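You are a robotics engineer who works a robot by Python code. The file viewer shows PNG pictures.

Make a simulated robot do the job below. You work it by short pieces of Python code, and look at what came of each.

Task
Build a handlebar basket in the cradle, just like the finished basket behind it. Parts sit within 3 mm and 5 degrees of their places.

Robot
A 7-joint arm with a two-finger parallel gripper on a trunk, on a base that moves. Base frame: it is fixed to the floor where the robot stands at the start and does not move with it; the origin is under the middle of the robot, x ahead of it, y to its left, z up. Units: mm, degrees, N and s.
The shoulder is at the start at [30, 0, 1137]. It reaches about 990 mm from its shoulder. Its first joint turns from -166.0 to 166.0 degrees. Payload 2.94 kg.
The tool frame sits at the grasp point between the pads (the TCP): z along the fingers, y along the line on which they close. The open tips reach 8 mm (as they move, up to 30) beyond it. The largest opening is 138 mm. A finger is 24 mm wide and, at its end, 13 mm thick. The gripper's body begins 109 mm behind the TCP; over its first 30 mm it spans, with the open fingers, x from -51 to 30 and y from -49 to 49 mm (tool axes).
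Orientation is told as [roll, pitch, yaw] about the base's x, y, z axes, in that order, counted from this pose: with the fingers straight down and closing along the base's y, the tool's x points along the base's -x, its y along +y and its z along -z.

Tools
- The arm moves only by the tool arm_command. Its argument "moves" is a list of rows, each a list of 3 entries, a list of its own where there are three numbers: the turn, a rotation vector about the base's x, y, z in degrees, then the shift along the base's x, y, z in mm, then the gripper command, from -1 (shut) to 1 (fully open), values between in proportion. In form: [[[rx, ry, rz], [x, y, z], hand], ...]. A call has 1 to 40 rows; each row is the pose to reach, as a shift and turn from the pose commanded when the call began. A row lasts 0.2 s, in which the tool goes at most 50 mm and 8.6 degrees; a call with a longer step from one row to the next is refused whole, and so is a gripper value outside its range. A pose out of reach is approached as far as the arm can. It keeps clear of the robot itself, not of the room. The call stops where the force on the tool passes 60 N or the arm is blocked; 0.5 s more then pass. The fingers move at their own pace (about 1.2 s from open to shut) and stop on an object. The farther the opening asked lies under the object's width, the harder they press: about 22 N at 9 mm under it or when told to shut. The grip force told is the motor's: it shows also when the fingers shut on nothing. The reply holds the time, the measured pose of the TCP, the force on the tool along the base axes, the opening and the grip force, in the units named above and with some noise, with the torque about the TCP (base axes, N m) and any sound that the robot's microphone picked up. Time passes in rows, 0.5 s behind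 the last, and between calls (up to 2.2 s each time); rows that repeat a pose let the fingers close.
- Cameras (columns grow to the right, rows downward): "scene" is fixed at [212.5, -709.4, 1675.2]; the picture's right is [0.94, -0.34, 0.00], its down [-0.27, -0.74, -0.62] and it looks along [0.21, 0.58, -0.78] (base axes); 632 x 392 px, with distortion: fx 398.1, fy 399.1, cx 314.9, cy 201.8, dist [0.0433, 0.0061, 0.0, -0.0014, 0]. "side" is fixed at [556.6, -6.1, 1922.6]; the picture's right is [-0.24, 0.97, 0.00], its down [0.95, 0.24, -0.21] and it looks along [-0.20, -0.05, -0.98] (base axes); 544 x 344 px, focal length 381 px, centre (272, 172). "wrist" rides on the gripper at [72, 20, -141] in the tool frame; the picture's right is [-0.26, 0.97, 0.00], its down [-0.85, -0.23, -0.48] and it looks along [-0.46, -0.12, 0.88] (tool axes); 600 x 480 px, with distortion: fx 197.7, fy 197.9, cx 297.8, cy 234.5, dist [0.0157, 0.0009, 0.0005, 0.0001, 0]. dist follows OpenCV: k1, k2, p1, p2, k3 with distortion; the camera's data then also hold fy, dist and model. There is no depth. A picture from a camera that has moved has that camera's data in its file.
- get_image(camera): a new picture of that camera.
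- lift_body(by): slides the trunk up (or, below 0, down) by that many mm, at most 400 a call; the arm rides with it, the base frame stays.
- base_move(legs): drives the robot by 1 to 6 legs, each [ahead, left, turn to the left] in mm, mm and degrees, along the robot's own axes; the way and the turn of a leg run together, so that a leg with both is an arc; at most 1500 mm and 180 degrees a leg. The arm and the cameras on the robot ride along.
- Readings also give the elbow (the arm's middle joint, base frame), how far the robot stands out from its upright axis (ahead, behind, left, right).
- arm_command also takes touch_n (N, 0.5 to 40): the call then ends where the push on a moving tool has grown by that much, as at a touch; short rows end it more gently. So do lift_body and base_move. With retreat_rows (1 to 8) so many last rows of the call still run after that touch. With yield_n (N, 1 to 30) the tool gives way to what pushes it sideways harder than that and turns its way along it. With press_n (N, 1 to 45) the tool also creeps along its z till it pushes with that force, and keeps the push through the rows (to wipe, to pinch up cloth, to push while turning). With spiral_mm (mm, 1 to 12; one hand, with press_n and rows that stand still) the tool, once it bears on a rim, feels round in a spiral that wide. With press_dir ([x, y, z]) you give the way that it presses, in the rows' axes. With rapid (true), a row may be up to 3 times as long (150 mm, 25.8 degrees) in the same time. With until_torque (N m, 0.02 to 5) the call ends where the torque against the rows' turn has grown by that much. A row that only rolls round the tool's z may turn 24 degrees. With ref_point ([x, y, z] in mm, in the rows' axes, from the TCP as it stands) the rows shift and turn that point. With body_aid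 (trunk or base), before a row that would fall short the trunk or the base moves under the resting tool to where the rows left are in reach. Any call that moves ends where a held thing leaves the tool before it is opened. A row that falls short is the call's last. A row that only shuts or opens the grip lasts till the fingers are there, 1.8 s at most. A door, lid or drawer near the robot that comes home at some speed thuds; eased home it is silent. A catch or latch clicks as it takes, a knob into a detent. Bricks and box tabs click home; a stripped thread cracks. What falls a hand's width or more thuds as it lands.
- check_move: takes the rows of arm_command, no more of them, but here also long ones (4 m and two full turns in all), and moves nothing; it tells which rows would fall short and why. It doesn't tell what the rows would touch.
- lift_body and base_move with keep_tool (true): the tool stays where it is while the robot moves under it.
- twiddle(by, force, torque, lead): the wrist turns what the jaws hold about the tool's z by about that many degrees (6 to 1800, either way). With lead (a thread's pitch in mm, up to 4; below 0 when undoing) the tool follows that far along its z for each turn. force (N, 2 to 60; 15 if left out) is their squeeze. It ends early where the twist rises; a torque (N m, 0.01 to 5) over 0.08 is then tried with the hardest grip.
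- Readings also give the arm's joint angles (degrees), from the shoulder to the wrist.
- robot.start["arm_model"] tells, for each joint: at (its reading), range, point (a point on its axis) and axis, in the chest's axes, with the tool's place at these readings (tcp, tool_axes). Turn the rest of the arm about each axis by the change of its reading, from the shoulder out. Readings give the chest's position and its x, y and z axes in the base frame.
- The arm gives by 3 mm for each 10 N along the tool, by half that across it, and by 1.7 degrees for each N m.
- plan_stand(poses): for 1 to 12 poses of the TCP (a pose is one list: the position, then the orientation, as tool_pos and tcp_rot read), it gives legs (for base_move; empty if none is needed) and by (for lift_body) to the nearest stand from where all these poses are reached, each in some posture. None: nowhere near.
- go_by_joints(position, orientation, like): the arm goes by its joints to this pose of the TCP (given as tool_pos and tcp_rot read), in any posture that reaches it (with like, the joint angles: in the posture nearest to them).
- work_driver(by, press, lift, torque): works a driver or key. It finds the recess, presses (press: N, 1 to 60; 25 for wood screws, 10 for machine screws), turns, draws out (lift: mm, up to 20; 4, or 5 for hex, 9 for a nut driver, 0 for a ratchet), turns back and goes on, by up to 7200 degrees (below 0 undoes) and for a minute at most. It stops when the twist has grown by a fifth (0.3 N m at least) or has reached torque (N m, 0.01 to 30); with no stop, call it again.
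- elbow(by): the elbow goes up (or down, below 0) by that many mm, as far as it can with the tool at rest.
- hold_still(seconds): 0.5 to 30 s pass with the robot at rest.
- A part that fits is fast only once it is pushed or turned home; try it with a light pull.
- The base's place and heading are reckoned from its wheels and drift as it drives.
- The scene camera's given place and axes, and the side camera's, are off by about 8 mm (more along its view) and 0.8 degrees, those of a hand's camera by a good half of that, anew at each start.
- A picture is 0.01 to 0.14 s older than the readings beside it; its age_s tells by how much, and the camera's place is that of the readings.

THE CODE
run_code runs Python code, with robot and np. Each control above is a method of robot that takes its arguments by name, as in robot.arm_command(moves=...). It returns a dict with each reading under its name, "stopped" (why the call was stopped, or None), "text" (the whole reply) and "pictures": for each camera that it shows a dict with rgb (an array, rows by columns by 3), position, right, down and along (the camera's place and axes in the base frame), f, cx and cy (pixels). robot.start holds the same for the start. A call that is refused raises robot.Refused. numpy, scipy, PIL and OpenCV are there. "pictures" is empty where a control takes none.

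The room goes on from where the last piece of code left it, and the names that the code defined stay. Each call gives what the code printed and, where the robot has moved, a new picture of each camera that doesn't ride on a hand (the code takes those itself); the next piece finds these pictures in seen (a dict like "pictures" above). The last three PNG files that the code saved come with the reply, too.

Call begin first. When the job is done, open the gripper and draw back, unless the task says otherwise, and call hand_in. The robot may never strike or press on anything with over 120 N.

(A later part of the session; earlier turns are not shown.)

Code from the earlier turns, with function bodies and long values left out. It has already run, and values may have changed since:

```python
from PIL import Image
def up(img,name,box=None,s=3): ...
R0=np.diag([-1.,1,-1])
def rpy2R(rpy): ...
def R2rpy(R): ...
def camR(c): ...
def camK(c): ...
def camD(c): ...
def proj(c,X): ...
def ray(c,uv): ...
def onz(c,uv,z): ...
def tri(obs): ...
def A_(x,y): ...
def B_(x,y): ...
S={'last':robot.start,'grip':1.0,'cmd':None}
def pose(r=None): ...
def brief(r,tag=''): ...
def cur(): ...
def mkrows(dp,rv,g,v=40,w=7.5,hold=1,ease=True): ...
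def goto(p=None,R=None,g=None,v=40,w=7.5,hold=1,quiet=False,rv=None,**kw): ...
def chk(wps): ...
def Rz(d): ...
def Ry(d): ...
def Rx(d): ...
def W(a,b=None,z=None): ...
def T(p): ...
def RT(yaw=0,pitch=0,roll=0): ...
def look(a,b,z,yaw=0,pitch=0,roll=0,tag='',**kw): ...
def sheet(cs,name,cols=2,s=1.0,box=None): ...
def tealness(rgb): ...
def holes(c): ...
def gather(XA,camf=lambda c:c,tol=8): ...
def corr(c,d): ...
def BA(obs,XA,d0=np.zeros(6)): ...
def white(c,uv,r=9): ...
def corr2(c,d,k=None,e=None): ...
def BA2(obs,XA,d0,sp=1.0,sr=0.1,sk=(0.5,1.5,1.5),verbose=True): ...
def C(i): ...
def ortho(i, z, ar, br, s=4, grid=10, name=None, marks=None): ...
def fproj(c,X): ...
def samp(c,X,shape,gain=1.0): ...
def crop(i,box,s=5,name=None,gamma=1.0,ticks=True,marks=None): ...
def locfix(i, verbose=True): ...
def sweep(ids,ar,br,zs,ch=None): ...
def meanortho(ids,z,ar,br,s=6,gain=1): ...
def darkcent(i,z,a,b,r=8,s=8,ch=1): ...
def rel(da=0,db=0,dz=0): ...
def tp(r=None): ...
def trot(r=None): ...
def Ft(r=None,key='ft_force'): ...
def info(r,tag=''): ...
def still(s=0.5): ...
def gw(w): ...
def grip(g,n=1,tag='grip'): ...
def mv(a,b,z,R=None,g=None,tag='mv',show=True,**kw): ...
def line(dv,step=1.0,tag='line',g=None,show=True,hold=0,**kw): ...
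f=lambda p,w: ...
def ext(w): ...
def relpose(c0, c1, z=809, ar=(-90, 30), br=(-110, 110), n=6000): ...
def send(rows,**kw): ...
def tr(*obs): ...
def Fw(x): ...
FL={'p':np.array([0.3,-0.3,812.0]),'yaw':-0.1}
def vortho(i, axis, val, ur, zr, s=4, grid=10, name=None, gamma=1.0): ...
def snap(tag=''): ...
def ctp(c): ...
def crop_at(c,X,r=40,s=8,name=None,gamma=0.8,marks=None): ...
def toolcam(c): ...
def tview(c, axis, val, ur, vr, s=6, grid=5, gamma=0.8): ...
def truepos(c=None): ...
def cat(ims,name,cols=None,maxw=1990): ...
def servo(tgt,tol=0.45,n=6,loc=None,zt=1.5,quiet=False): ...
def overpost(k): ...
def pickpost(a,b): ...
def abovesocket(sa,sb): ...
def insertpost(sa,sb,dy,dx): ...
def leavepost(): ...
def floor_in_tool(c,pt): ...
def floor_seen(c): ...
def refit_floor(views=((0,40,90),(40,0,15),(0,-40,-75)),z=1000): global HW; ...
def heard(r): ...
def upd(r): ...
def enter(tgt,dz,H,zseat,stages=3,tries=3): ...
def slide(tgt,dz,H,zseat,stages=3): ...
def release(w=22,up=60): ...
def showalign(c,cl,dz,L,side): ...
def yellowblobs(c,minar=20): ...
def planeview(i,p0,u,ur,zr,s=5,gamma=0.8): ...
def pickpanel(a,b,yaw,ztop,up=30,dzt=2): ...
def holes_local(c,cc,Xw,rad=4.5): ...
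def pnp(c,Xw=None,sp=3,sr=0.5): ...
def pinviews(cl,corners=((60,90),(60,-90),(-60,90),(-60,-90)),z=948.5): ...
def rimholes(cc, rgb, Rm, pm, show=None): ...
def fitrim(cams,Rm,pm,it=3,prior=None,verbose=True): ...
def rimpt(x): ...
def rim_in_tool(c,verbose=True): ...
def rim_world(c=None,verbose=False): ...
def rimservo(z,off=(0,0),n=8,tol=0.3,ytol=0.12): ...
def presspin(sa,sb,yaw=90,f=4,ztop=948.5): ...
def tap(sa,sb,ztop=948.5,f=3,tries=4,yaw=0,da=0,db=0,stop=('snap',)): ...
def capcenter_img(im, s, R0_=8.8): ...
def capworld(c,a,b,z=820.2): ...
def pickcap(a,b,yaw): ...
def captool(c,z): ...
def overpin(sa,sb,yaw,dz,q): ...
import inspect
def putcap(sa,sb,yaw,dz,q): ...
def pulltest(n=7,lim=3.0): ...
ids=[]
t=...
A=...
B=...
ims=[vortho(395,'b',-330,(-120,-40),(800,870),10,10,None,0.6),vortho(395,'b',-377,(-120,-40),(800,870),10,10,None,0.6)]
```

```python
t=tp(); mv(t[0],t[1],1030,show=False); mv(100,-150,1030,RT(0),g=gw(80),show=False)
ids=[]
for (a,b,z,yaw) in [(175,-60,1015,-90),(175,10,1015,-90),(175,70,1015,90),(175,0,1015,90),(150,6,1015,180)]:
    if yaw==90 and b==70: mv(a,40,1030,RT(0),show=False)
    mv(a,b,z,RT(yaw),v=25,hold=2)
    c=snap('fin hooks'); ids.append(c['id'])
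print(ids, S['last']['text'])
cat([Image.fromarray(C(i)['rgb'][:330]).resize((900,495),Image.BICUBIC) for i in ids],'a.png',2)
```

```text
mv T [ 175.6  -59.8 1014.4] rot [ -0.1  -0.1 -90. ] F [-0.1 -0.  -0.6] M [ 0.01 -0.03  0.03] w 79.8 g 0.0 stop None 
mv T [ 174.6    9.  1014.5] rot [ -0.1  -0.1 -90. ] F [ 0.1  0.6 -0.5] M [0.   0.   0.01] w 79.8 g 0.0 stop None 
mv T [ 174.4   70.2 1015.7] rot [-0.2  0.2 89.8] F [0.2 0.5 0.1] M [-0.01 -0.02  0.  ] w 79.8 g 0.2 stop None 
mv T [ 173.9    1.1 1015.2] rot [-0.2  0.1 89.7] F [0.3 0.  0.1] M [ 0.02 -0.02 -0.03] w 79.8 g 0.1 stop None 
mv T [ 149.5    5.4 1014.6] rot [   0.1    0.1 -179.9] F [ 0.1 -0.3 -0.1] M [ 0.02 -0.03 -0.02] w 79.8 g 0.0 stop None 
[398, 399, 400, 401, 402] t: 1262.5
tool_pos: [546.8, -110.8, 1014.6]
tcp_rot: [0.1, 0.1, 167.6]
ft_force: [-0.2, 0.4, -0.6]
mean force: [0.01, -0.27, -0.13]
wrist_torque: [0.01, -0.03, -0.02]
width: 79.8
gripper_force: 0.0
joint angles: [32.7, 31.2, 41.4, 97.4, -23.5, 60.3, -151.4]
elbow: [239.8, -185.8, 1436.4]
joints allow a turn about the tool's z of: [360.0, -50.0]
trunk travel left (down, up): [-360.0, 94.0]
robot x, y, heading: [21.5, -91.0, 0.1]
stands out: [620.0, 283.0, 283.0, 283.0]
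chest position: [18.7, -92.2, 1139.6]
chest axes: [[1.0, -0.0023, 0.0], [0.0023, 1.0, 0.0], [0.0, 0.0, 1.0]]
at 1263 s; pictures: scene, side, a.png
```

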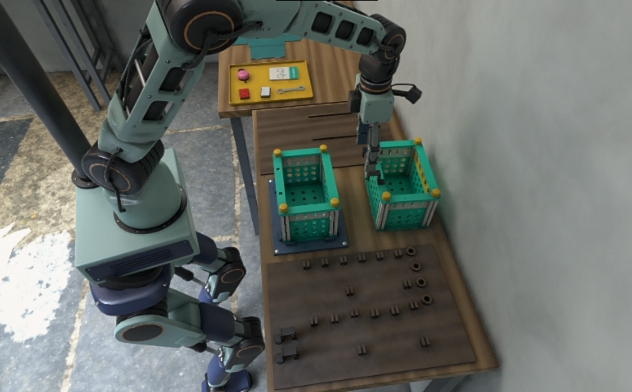

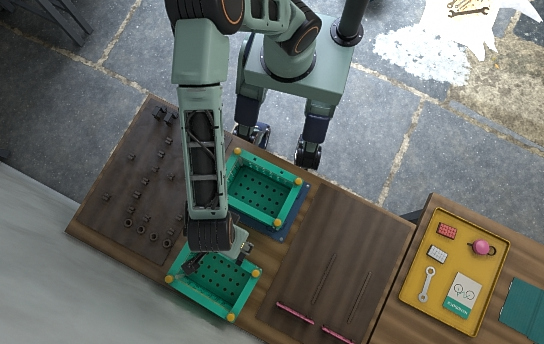

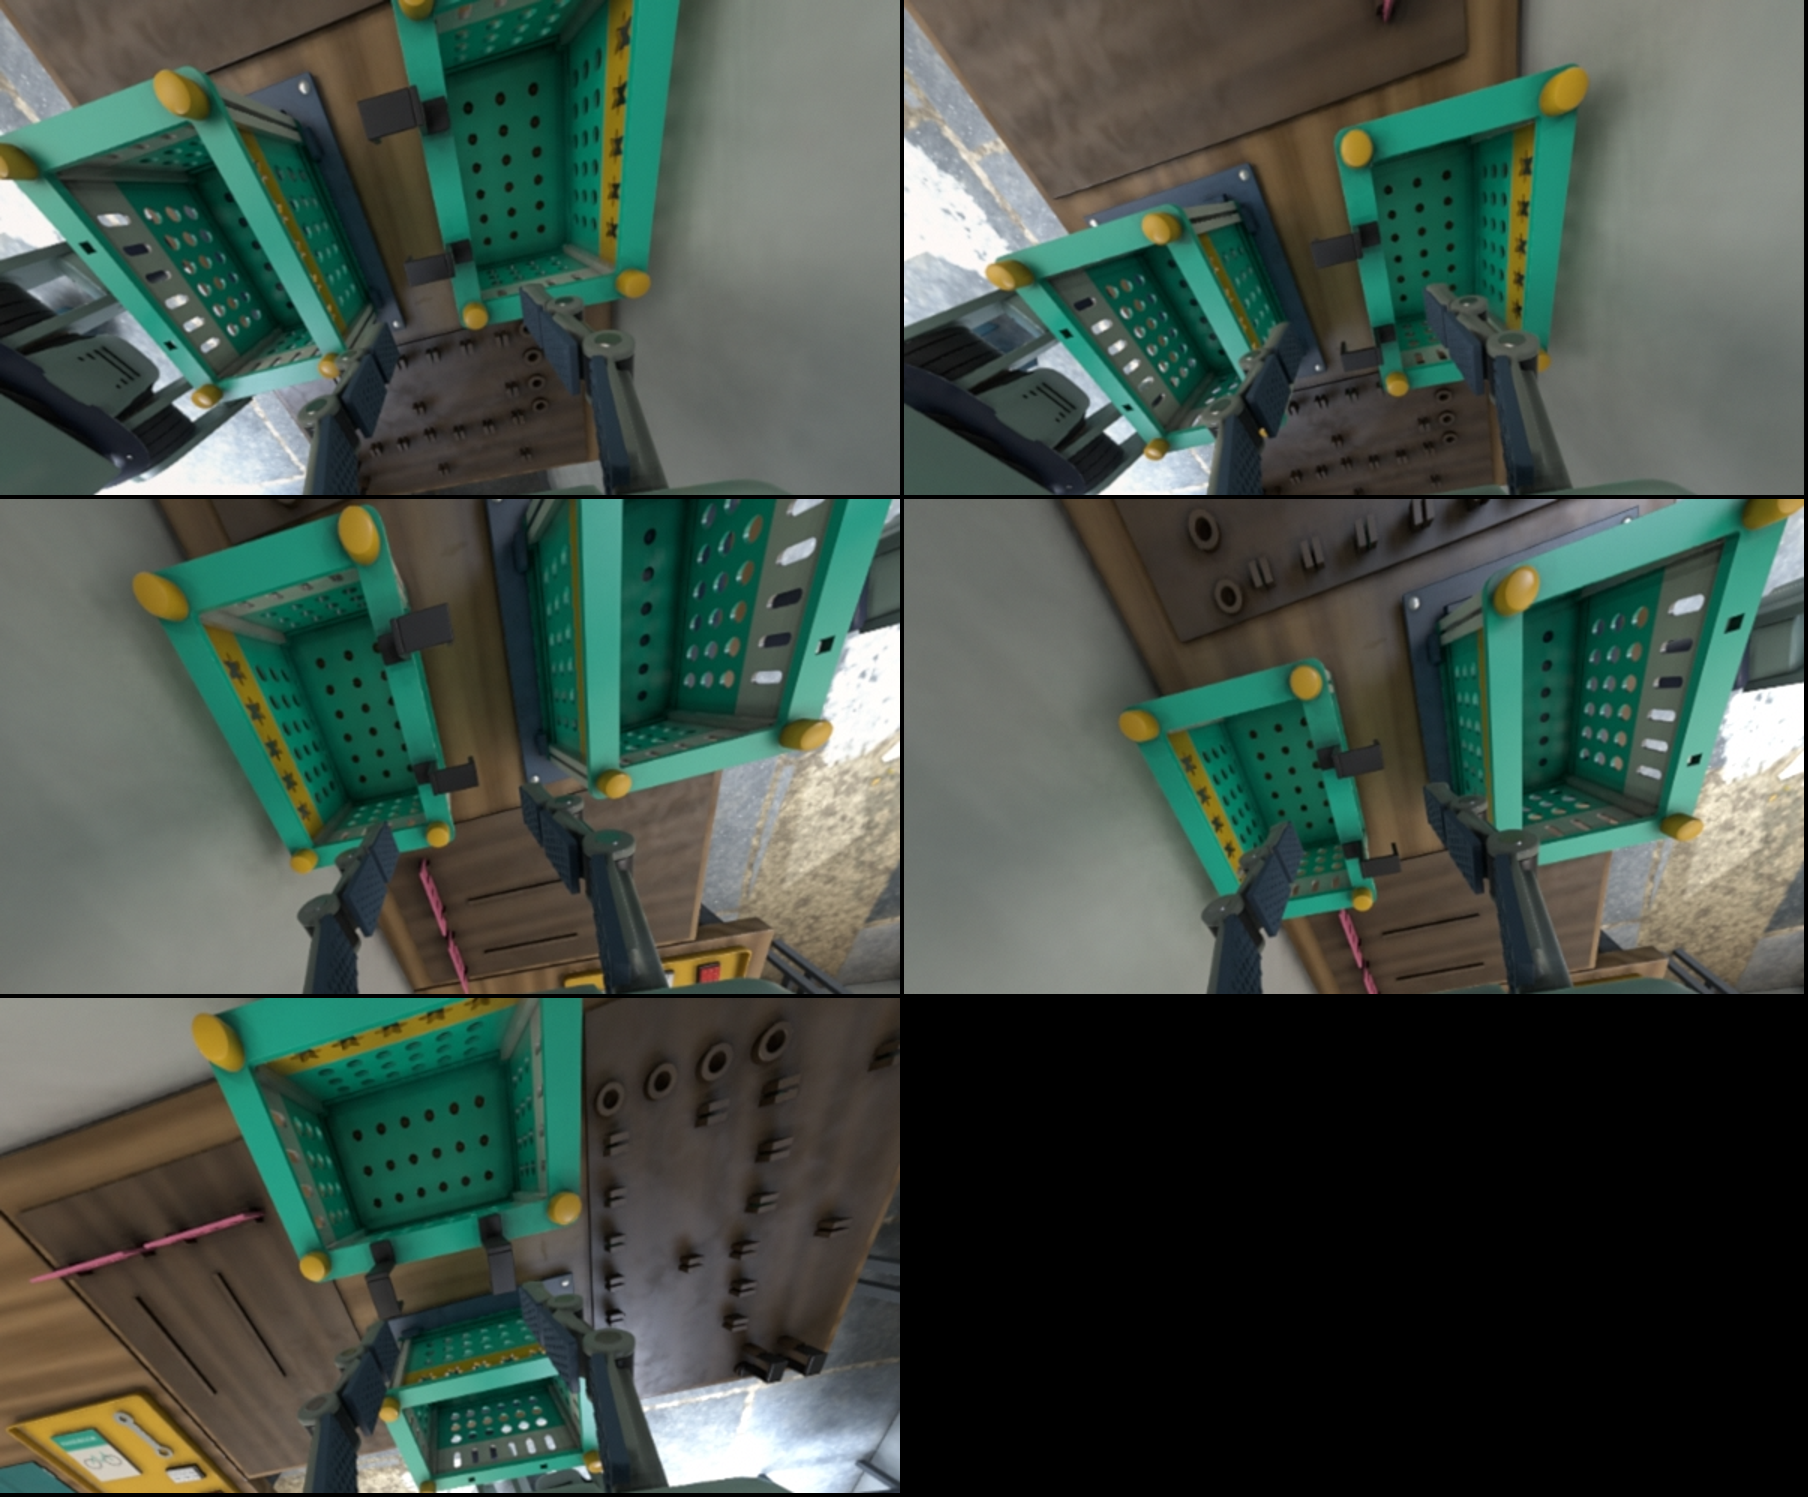

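```python
ims=[ortho(398,931,(140,230),(10,80),10,10),ortho(400,931,(140,230),(-70,0),10,10),ortho(398,966,(140,230),(10,80),10,10),ortho(400,966,(140,230),(-70,0),10,10)]
ims=[Image.fromarray((255*(np.array(i)/255.)**0.6).astype(np.uint8)) for i in ims]
cat(ims,'a.png',2)
cat([crop(C(398),(230,45,310,105),11,None,0.6),crop(C(400),(240,60,320,120),11,None,0.6),crop(C(399),(260,135,340,195),11,None,0.6),crop(C(401),(260,150,340,210),11,None,0.6)],'b.png',2)
```

```text
at 1263 s; pictures: a.png, b.png
```

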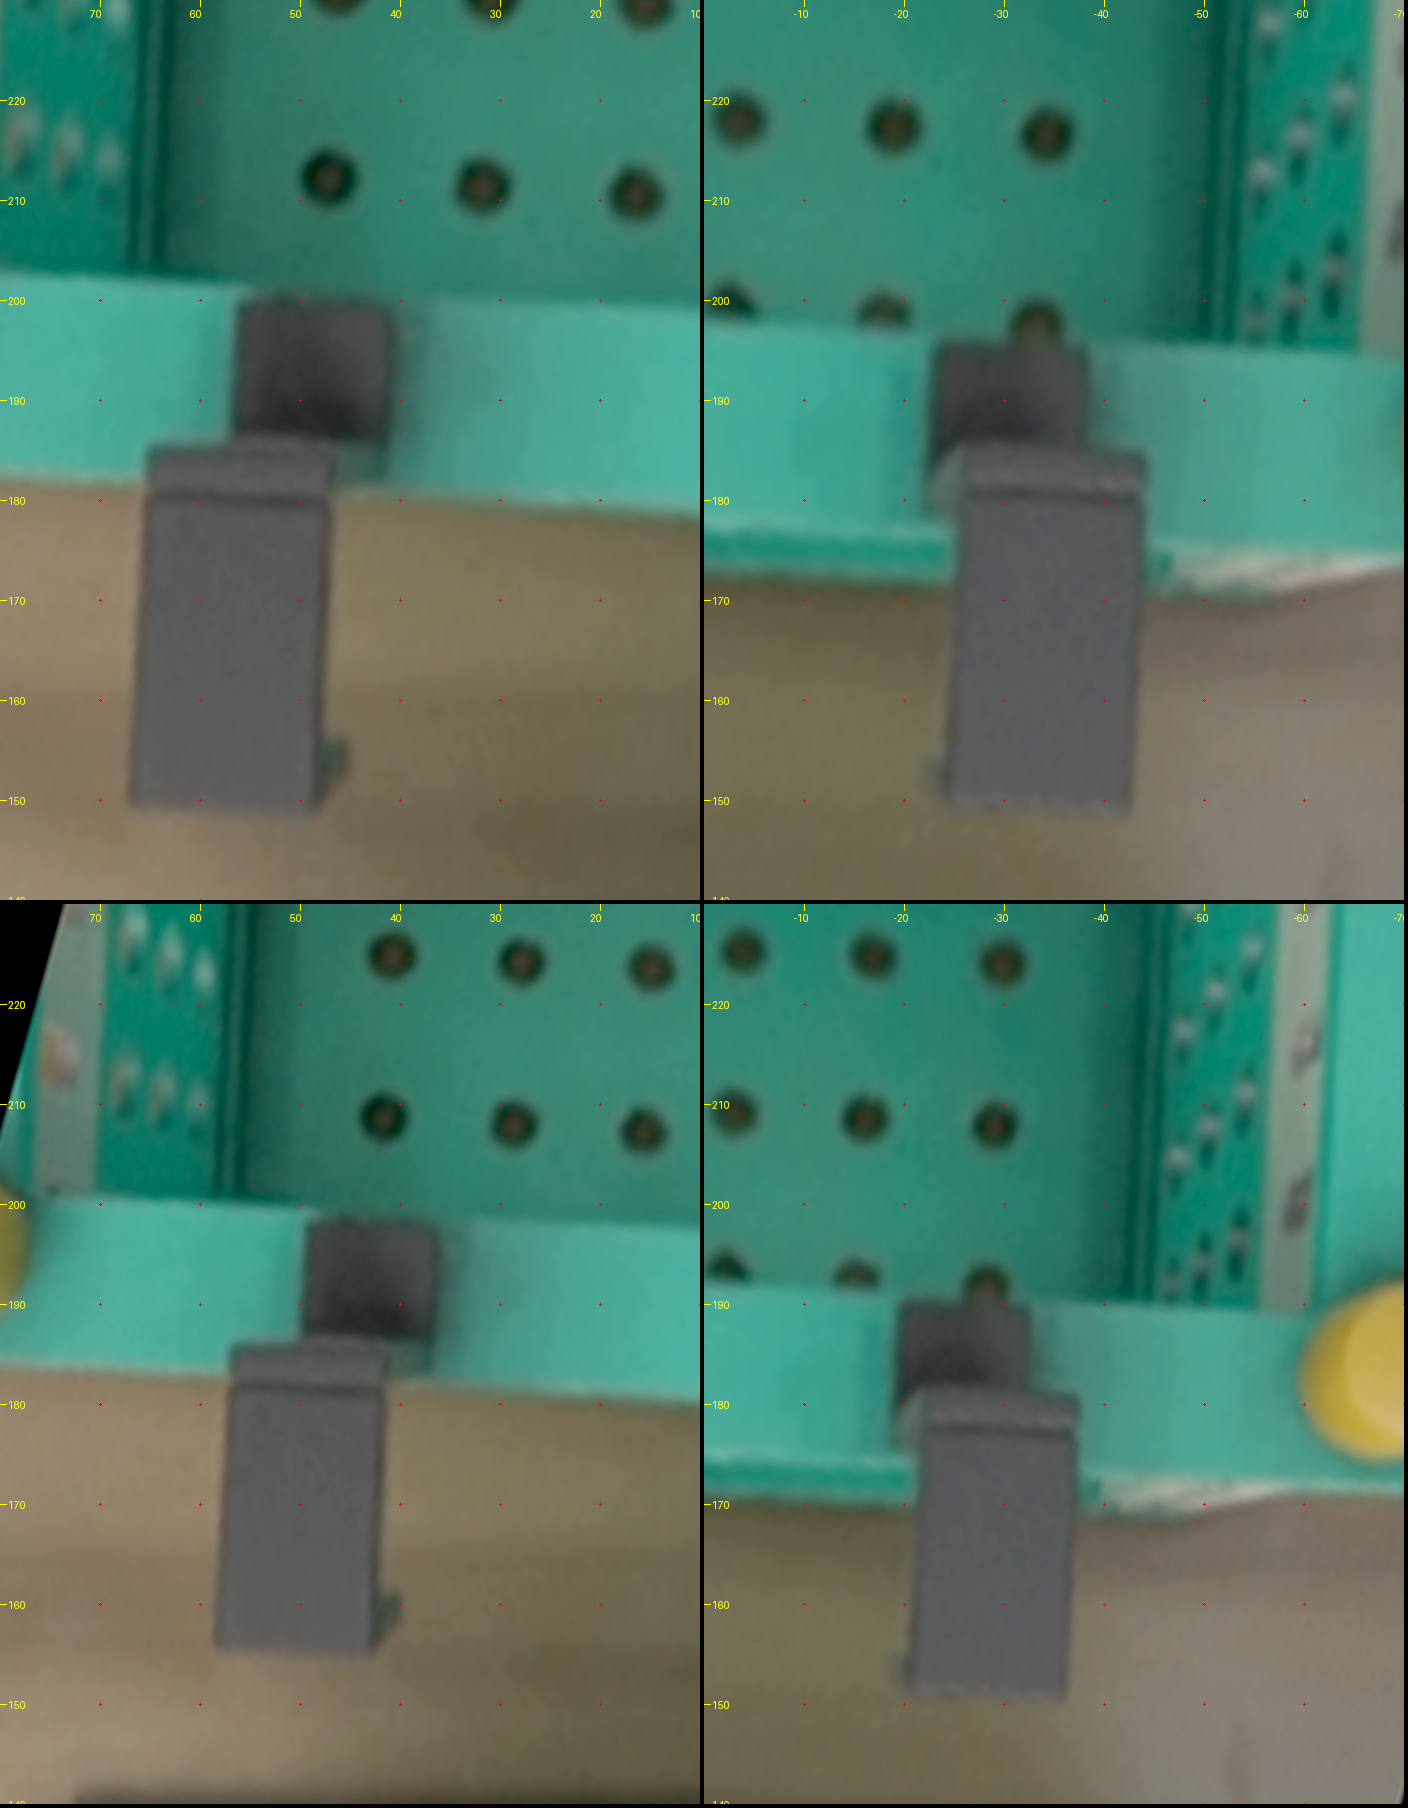

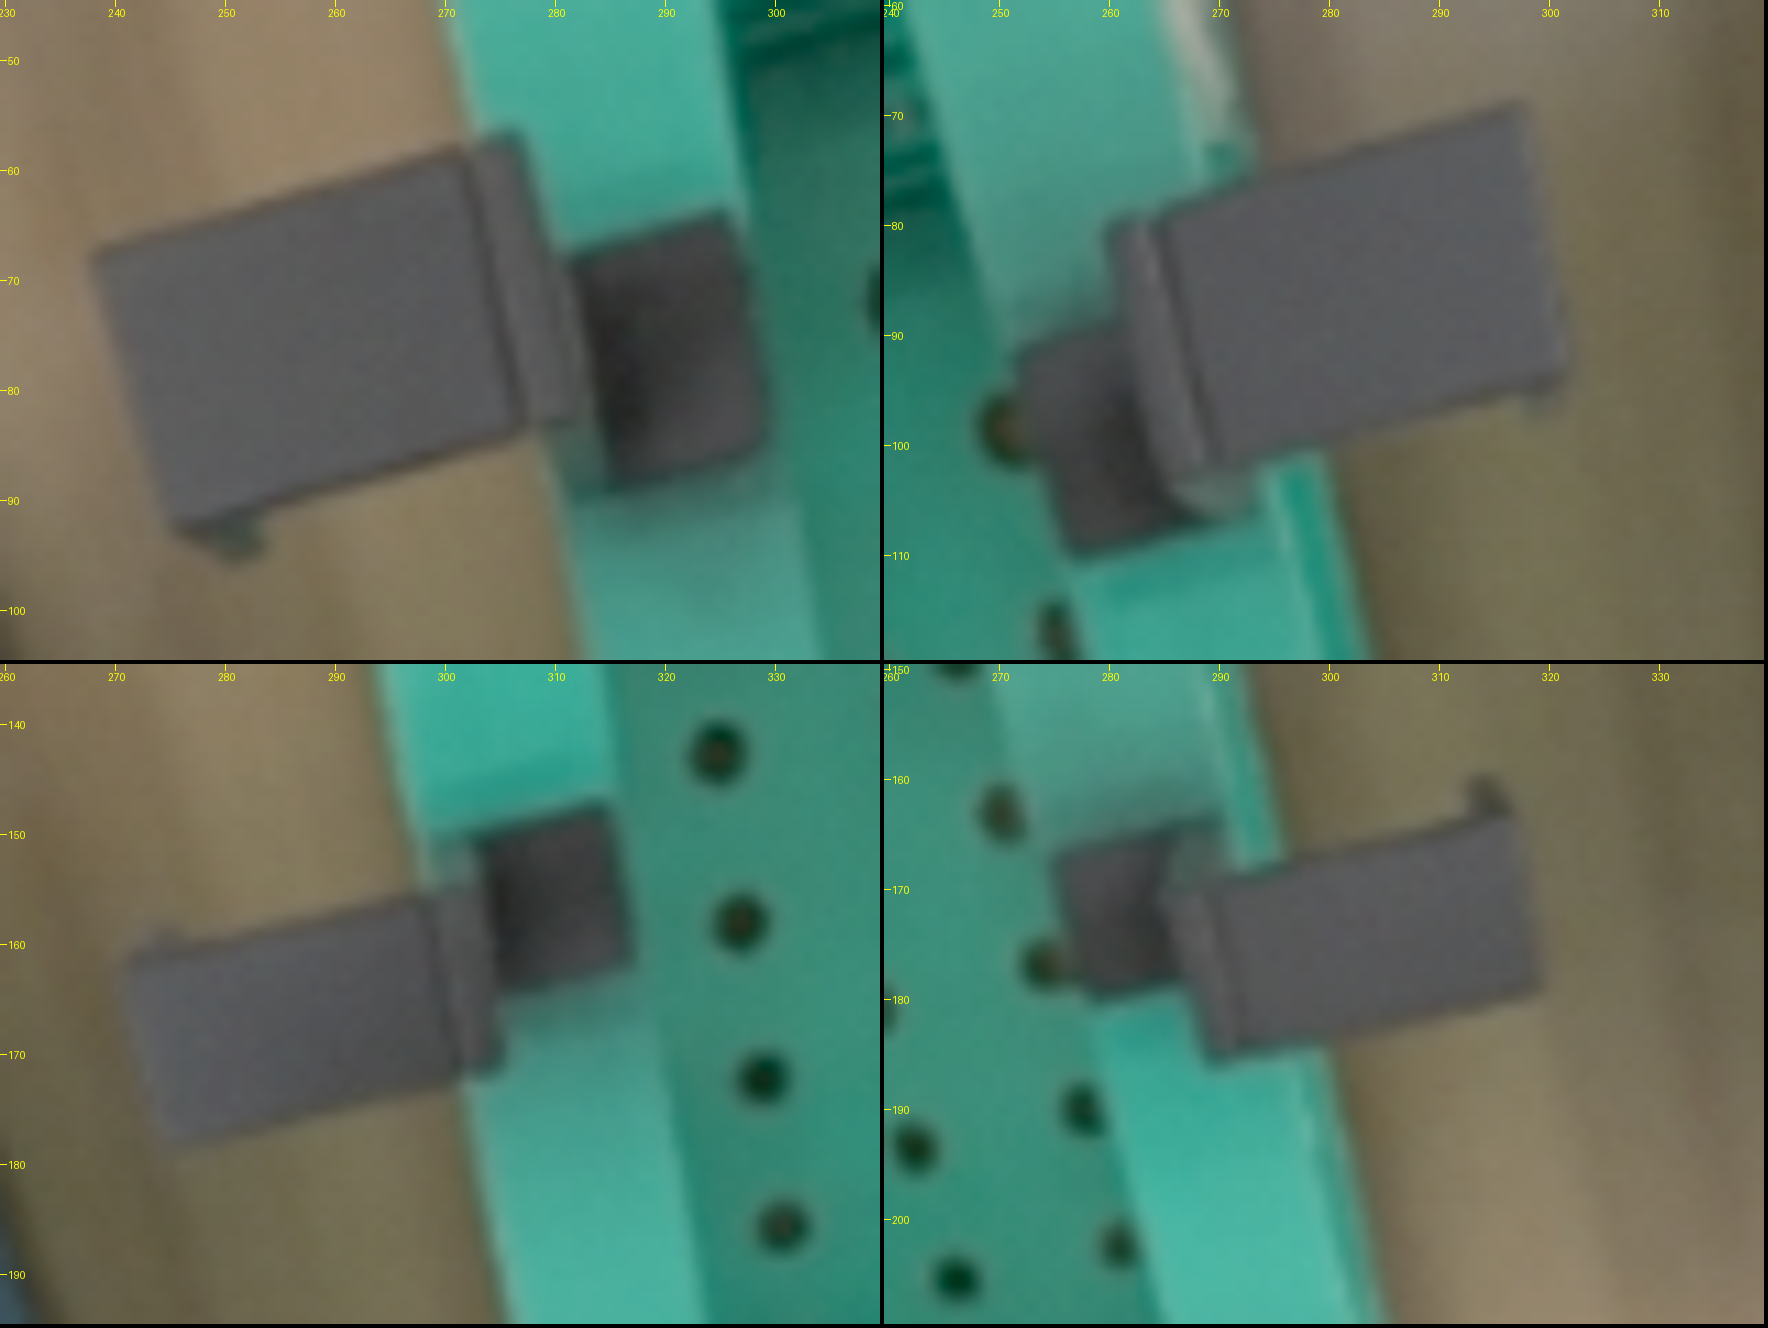

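```python
mv(120,6,1030,RT(90),show=False); mv(9,-14.5,1030,RT(0),g=gw(138),show=False); 
ids=[]
for b in (25,-54):
    mv(9,b,985,RT(0),v=15,hold=2); c=snap('rim holes'); print(truepos(c),floor_seen(c)); ids.append(c['id'])
mv(9,-54,1030,show=False)
print(ids,FL)
ims=[ortho(ids[0],937.7,(-80,-45),(22,58),20,5),ortho(ids[1],937.7,(-80,-45),(-58,-22),20,5)]
cat(ims,'a.png',2)
print(T(Fw([-63,40,0])),T(Fw([-63,-40,0])),T(Fw([-52,40,0])),T(Fw([-52,-40,0])))
```

```text
mv T [  8.7  24.8 985. ] rot [0.1 0.3 0.1] F [0.2 0.1 0. ] M [-0.    0.06 -0.01] w 137.8 g 0.0 stop None 
(array([  8.5 ,  24.32, 985.81]), 18, np.float64(0.05)) [  0.1    0.17 812.01   0.16  18.  ]
mv T [  9.5 -53.8 985.5] rot [0.2 0.2 0.1] F [-0.  -0.1 -0. ] M [-0.03 -0.04 -0.03] w 137.8 g 0.1 stop None 
(array([  8.73, -54.45, 986.33]), 18, np.float64(0.05)) [ -0.     0.34 811.89  -0.09  18.  ]
[403, 404] {'p': array([ -0.15,   0.33, 812.  ]), 'yaw': np.float64(-0.4180140300600622)}
[-62.86  40.78 812.  ] [-63.44 -39.21 812.  ] [-51.86  40.7  812.  ] [-52.44 -39.29 812.  ]
at 1274 s; pictures: scene, side, a.png
```

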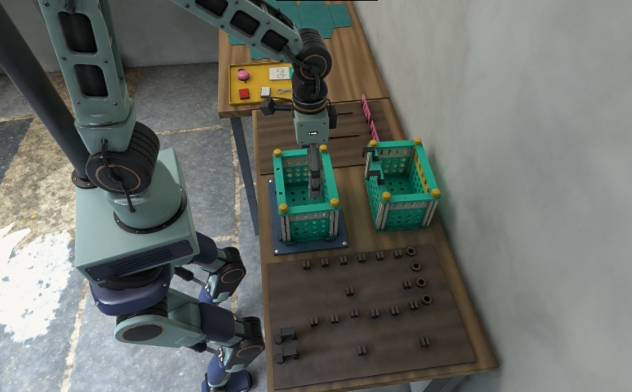

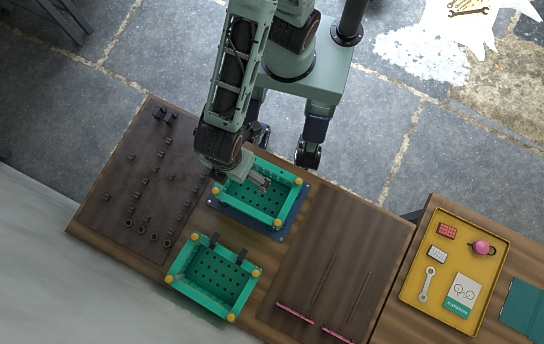

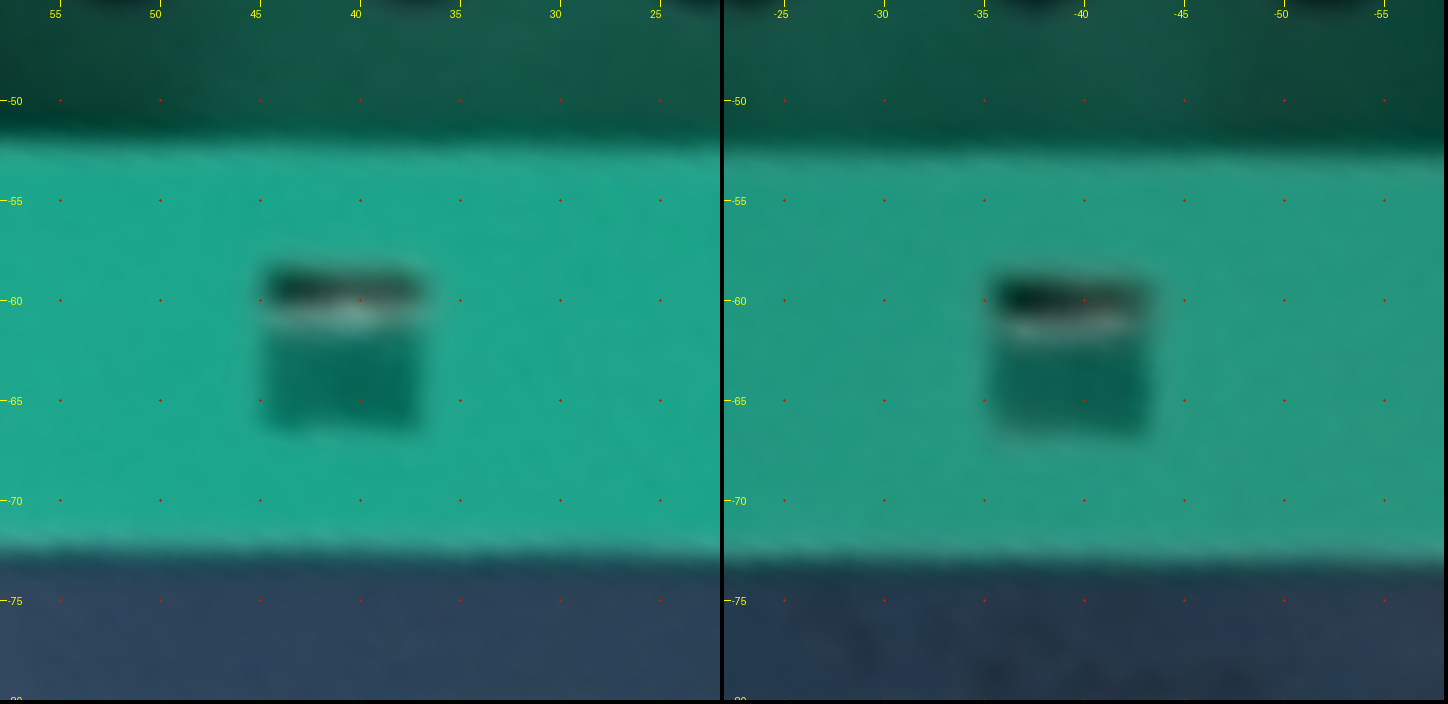

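```python
cs=refit_floor(z=1005)
t=tp(); mv(t[0],t[1],1030,g=gw(26),show=False); mv(-88,-342.5,1030,RT(0),show=False); mv(-88,-342.5,892,RT(0),v=20,hold=2)
c=snap('over hook A'); print(c['id'],ctp(c))
ims=[ortho(c['id'],852,(-120,-50),(-400,-320),10,10),ortho(c['id'],818,(-120,-50),(-400,-320),10,10)]
ims=[Image.fromarray((255*(np.array(i)/255.)**0.55).astype(np.uint8)) for i in ims]
cat(ims,'a.png',2)
```

```text
[[  0.12   0.8  810.82   0.14  18.  ]
 [  0.71   0.86 810.19   0.01  18.  ]
 [  1.26   0.55 811.39  -0.    18.  ]]
{'p': array([  0.7 ,   0.73, 812.  ]), 'yaw': np.float64(0.05218439399851586)}
mv T [ -86.8 -344.2  890.6] rot [-0.1 -0.1 -0. ] F [ 0.2 -0.1  0.1] M [ 0.01 -0.03 -0.01] w 26.0 g 0.1 stop None 
408 [ -87.71 -343.15  891.21]
at 1290 s; pictures: scene, side, a.png
```

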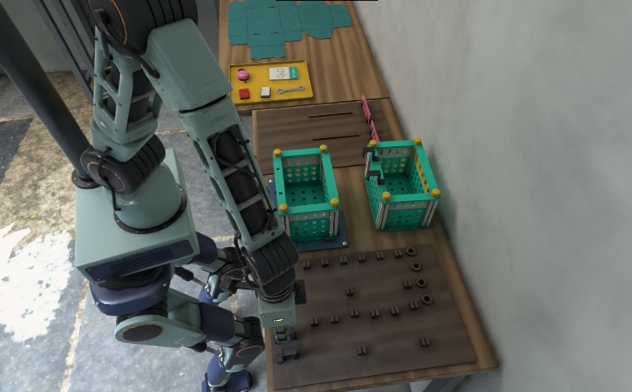

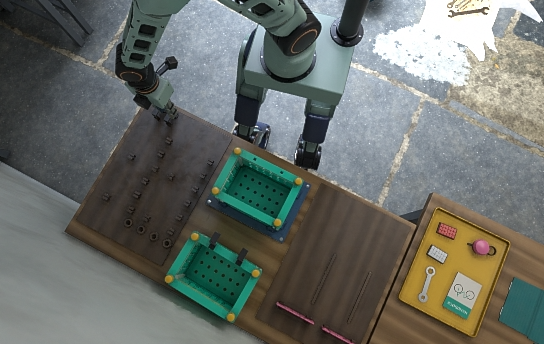

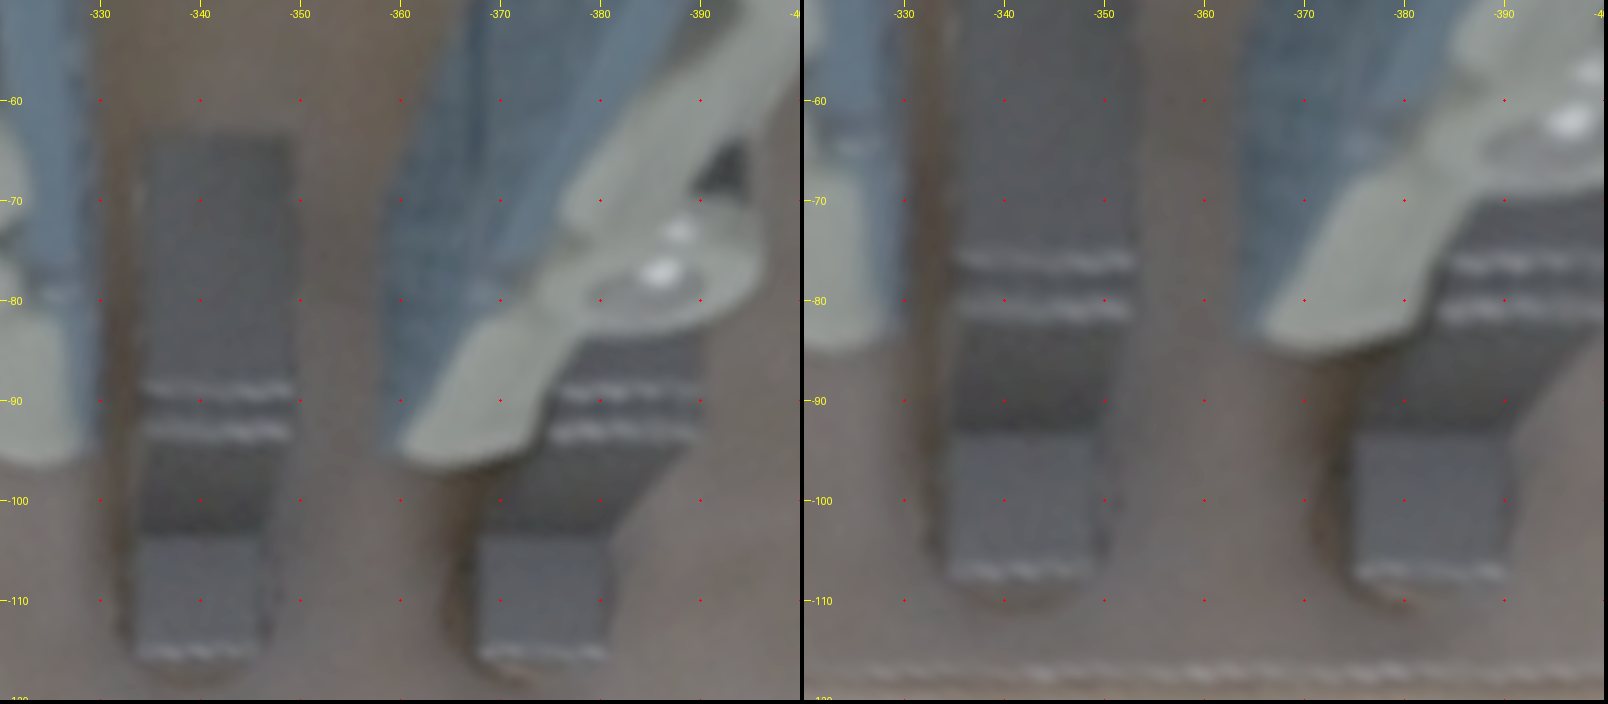

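```python
r=mv(-88.5,-342.0,860,RT(0),g=gw(25),v=4,touch_n=3,hold=2); assert r['stopped'] is None
c=snap('hookA around'); print(c['id'],ctp(c))
cat([crop(c,(250,150,360,270),8,None,0.6),tview(c,'z',8,(-25,25),(-35,30),12,5,0.6)],'a.png',2)
```

```text
mv T [ -86.9 -340.5  859.5] rot [-0.1 -0.1 -0. ] F [0.1 0.  0.2] M [ 0.   -0.02 -0.01] w 25.0 g 0.1 stop None 
409 [ -88.09 -341.22  859.57]
at 1293 s; pictures: scene, side, a.png
```

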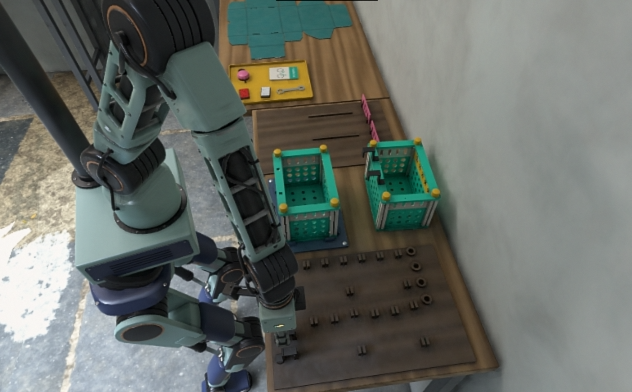

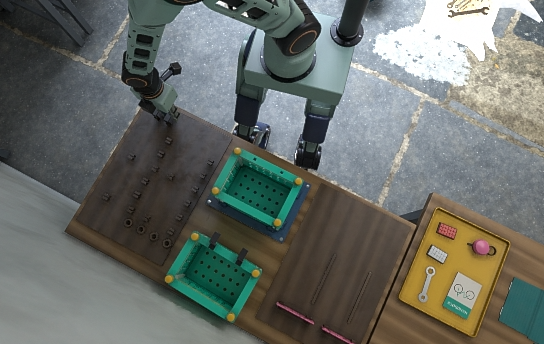

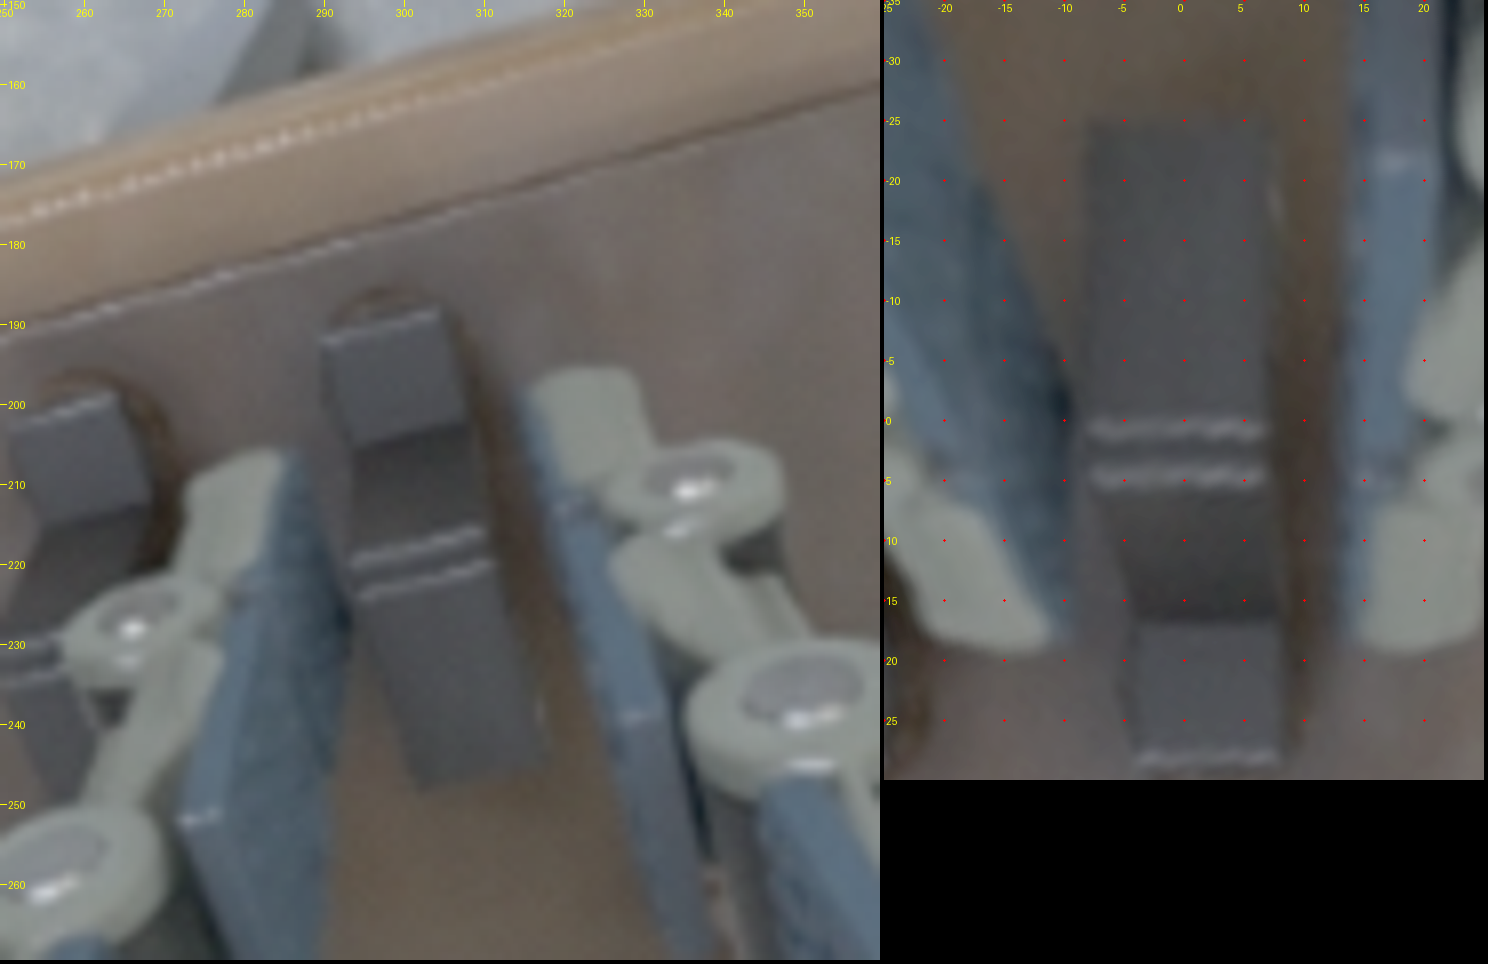

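```python
line((0,-0.5,0),0.5,hold=1,show=False)
grip(gw(20)); r=grip(gw(5),2)
c1=snap('hookA grip'); print(ctp(c1))
r=line((0,0,14),0.7,touch_n=4,hold=1)
if r['stopped'] is None: r=line((0,0,30),5,hold=2)
c2=snap('hookA lifted'); print(c2['id'],ctp(c2))
cat([tview(c1,'z',7.5,(-15,15),(-30,32),14,5,0.6),tview(c2,'z',7.5,(-15,15),(-30,32),14,5,0.6),tview(c2,'z',41.5,(-15,15),(-30,32),14,5,0.6)],'a.png',3)
```

```text
grip T [ -87.3 -342.7  859.7] rot [-0.1 -0.1 -0. ] F [-0.2  0.1 -0.2] M [-0.01 -0.    0.02] w 20.2 g 0.0 stop None 
grip T [ -87.3 -342.7  859.7] rot [-0.1 -0.1 -0. ] F [ 0.1 -0.2  0.1] M [ 0.01 -0.03  0.  ] w 16.1 g 20.4 stop None 
[ -87.86 -342.44  860.05]
line T [ -86.7 -341.9  873.4] rot [-0.  -0.1 -0. ] F [ 0.5 -0.5  0.1] M [0.04 0.01 0.02] w 16.1 g 20.4 stop None 
line T [ -87.6 -342.4  905.2] rot [-0.1 -0.1 -0. ] F [0.1 0.2 0.4] M [-0.03  0.02  0.03] w 16.1 g 20.1 stop None 
411 [ -88.1  -342.38  904.8 ]
at 1301 s; pictures: scene, side, a.png
```

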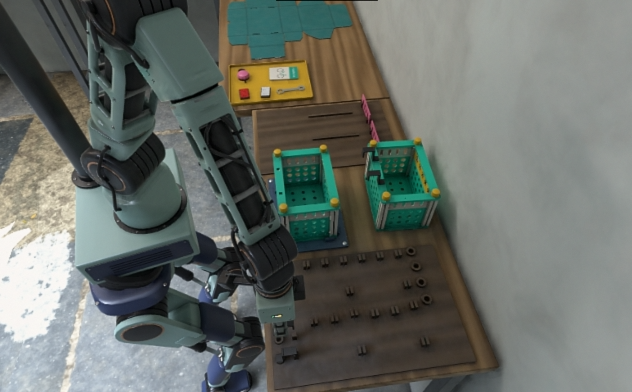

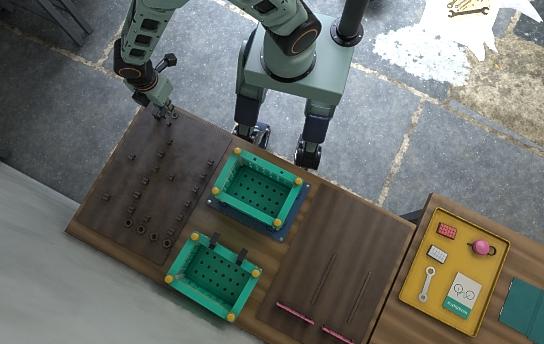

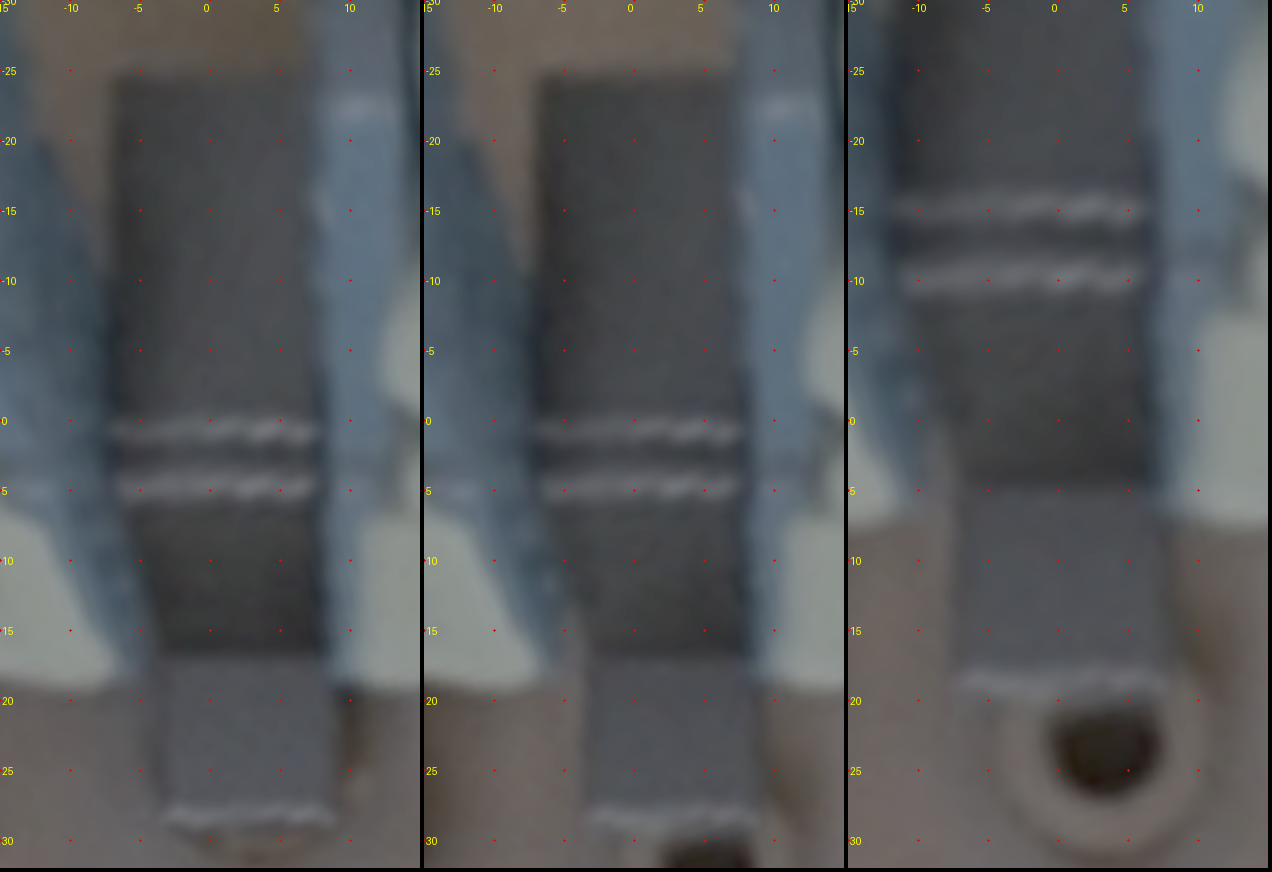

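```python
qh=np.array([9.7,0.2,0])
def overhole(sb,qh):
    yaw=180+FL['yaw']; p=T(Fw([-62.5,sb,0])); off=Rz(yaw)@R0@qh; tg=p[:2]-off[:2]
    t=tp(); mv(t[0],t[1],1040,v=30,show=False); mv(-40,-200,1040,RT(90),v=30,show=False); mv(tg[0],tg[1],1040,RT(yaw),v=30,show=False)
    mv(tg[0],tg[1],1012,RT(yaw),v=10,hold=2)
    c=snap('over hole'); print(c['id'],floor_seen(c),truepos(c),'tg',tg); return tg,c,p
tg,c,ph=overhole(-40,qh)
print(S['last']['text'])
cat([crop(c,(230,130,370,270),6,None,0.7),ortho(c['id'],937.7,(-80,-30),(-60,-20),16,5,marks=[ph[:2]])],'a.png',2)
```

```text
mv T [ -72.1  -39.1 1013. ] rot [ -0.1   0.  180. ] F [ 0.4 -0.3 -0.3] M [-0.04  0.    0.01] w 16.1 g 20.2 stop None 
412 [  0.79   0.62 810.88  -0.08  18.  ] (array([ -71.71,  -38.71, 1013.36]), 18, np.float64(0.05)) tg [-71.47 -39.13]
t: 1313.2
tool_pos: [320.8, -106.3, 1013.0]
tcp_rot: [-0.1, 0.0, 167.5]
ft_force: [-0.1, 0.1, -0.1]
mean force: [0.29, -0.35, -0.3]
wrist_torque: [-0.04, 0.01, 0.01]
width: 16.1
gripper_force: 20.2
joint angles: [-77.0, -23.4, -69.6, 139.7, -28.0, 52.3, -140.5]
elbow: [49.0, -226.3, 1476.6]
joints allow a turn about the tool's z of: [340.0, -70.0]
trunk travel left (down, up): [-360.0, 94.0]
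robot x, y, heading: [21.5, -91.0, 0.1]
stands out: [393.0, 283.0, 283.0, 283.0]
chest position: [18.6, -92.2, 1139.6]
chest axes: [[1.0, -0.0023, 0.0], [0.0023, 1.0, 0.0], [0.0, 0.0, 1.0]]
at 1313 s; pictures: scene, side, a.png
```

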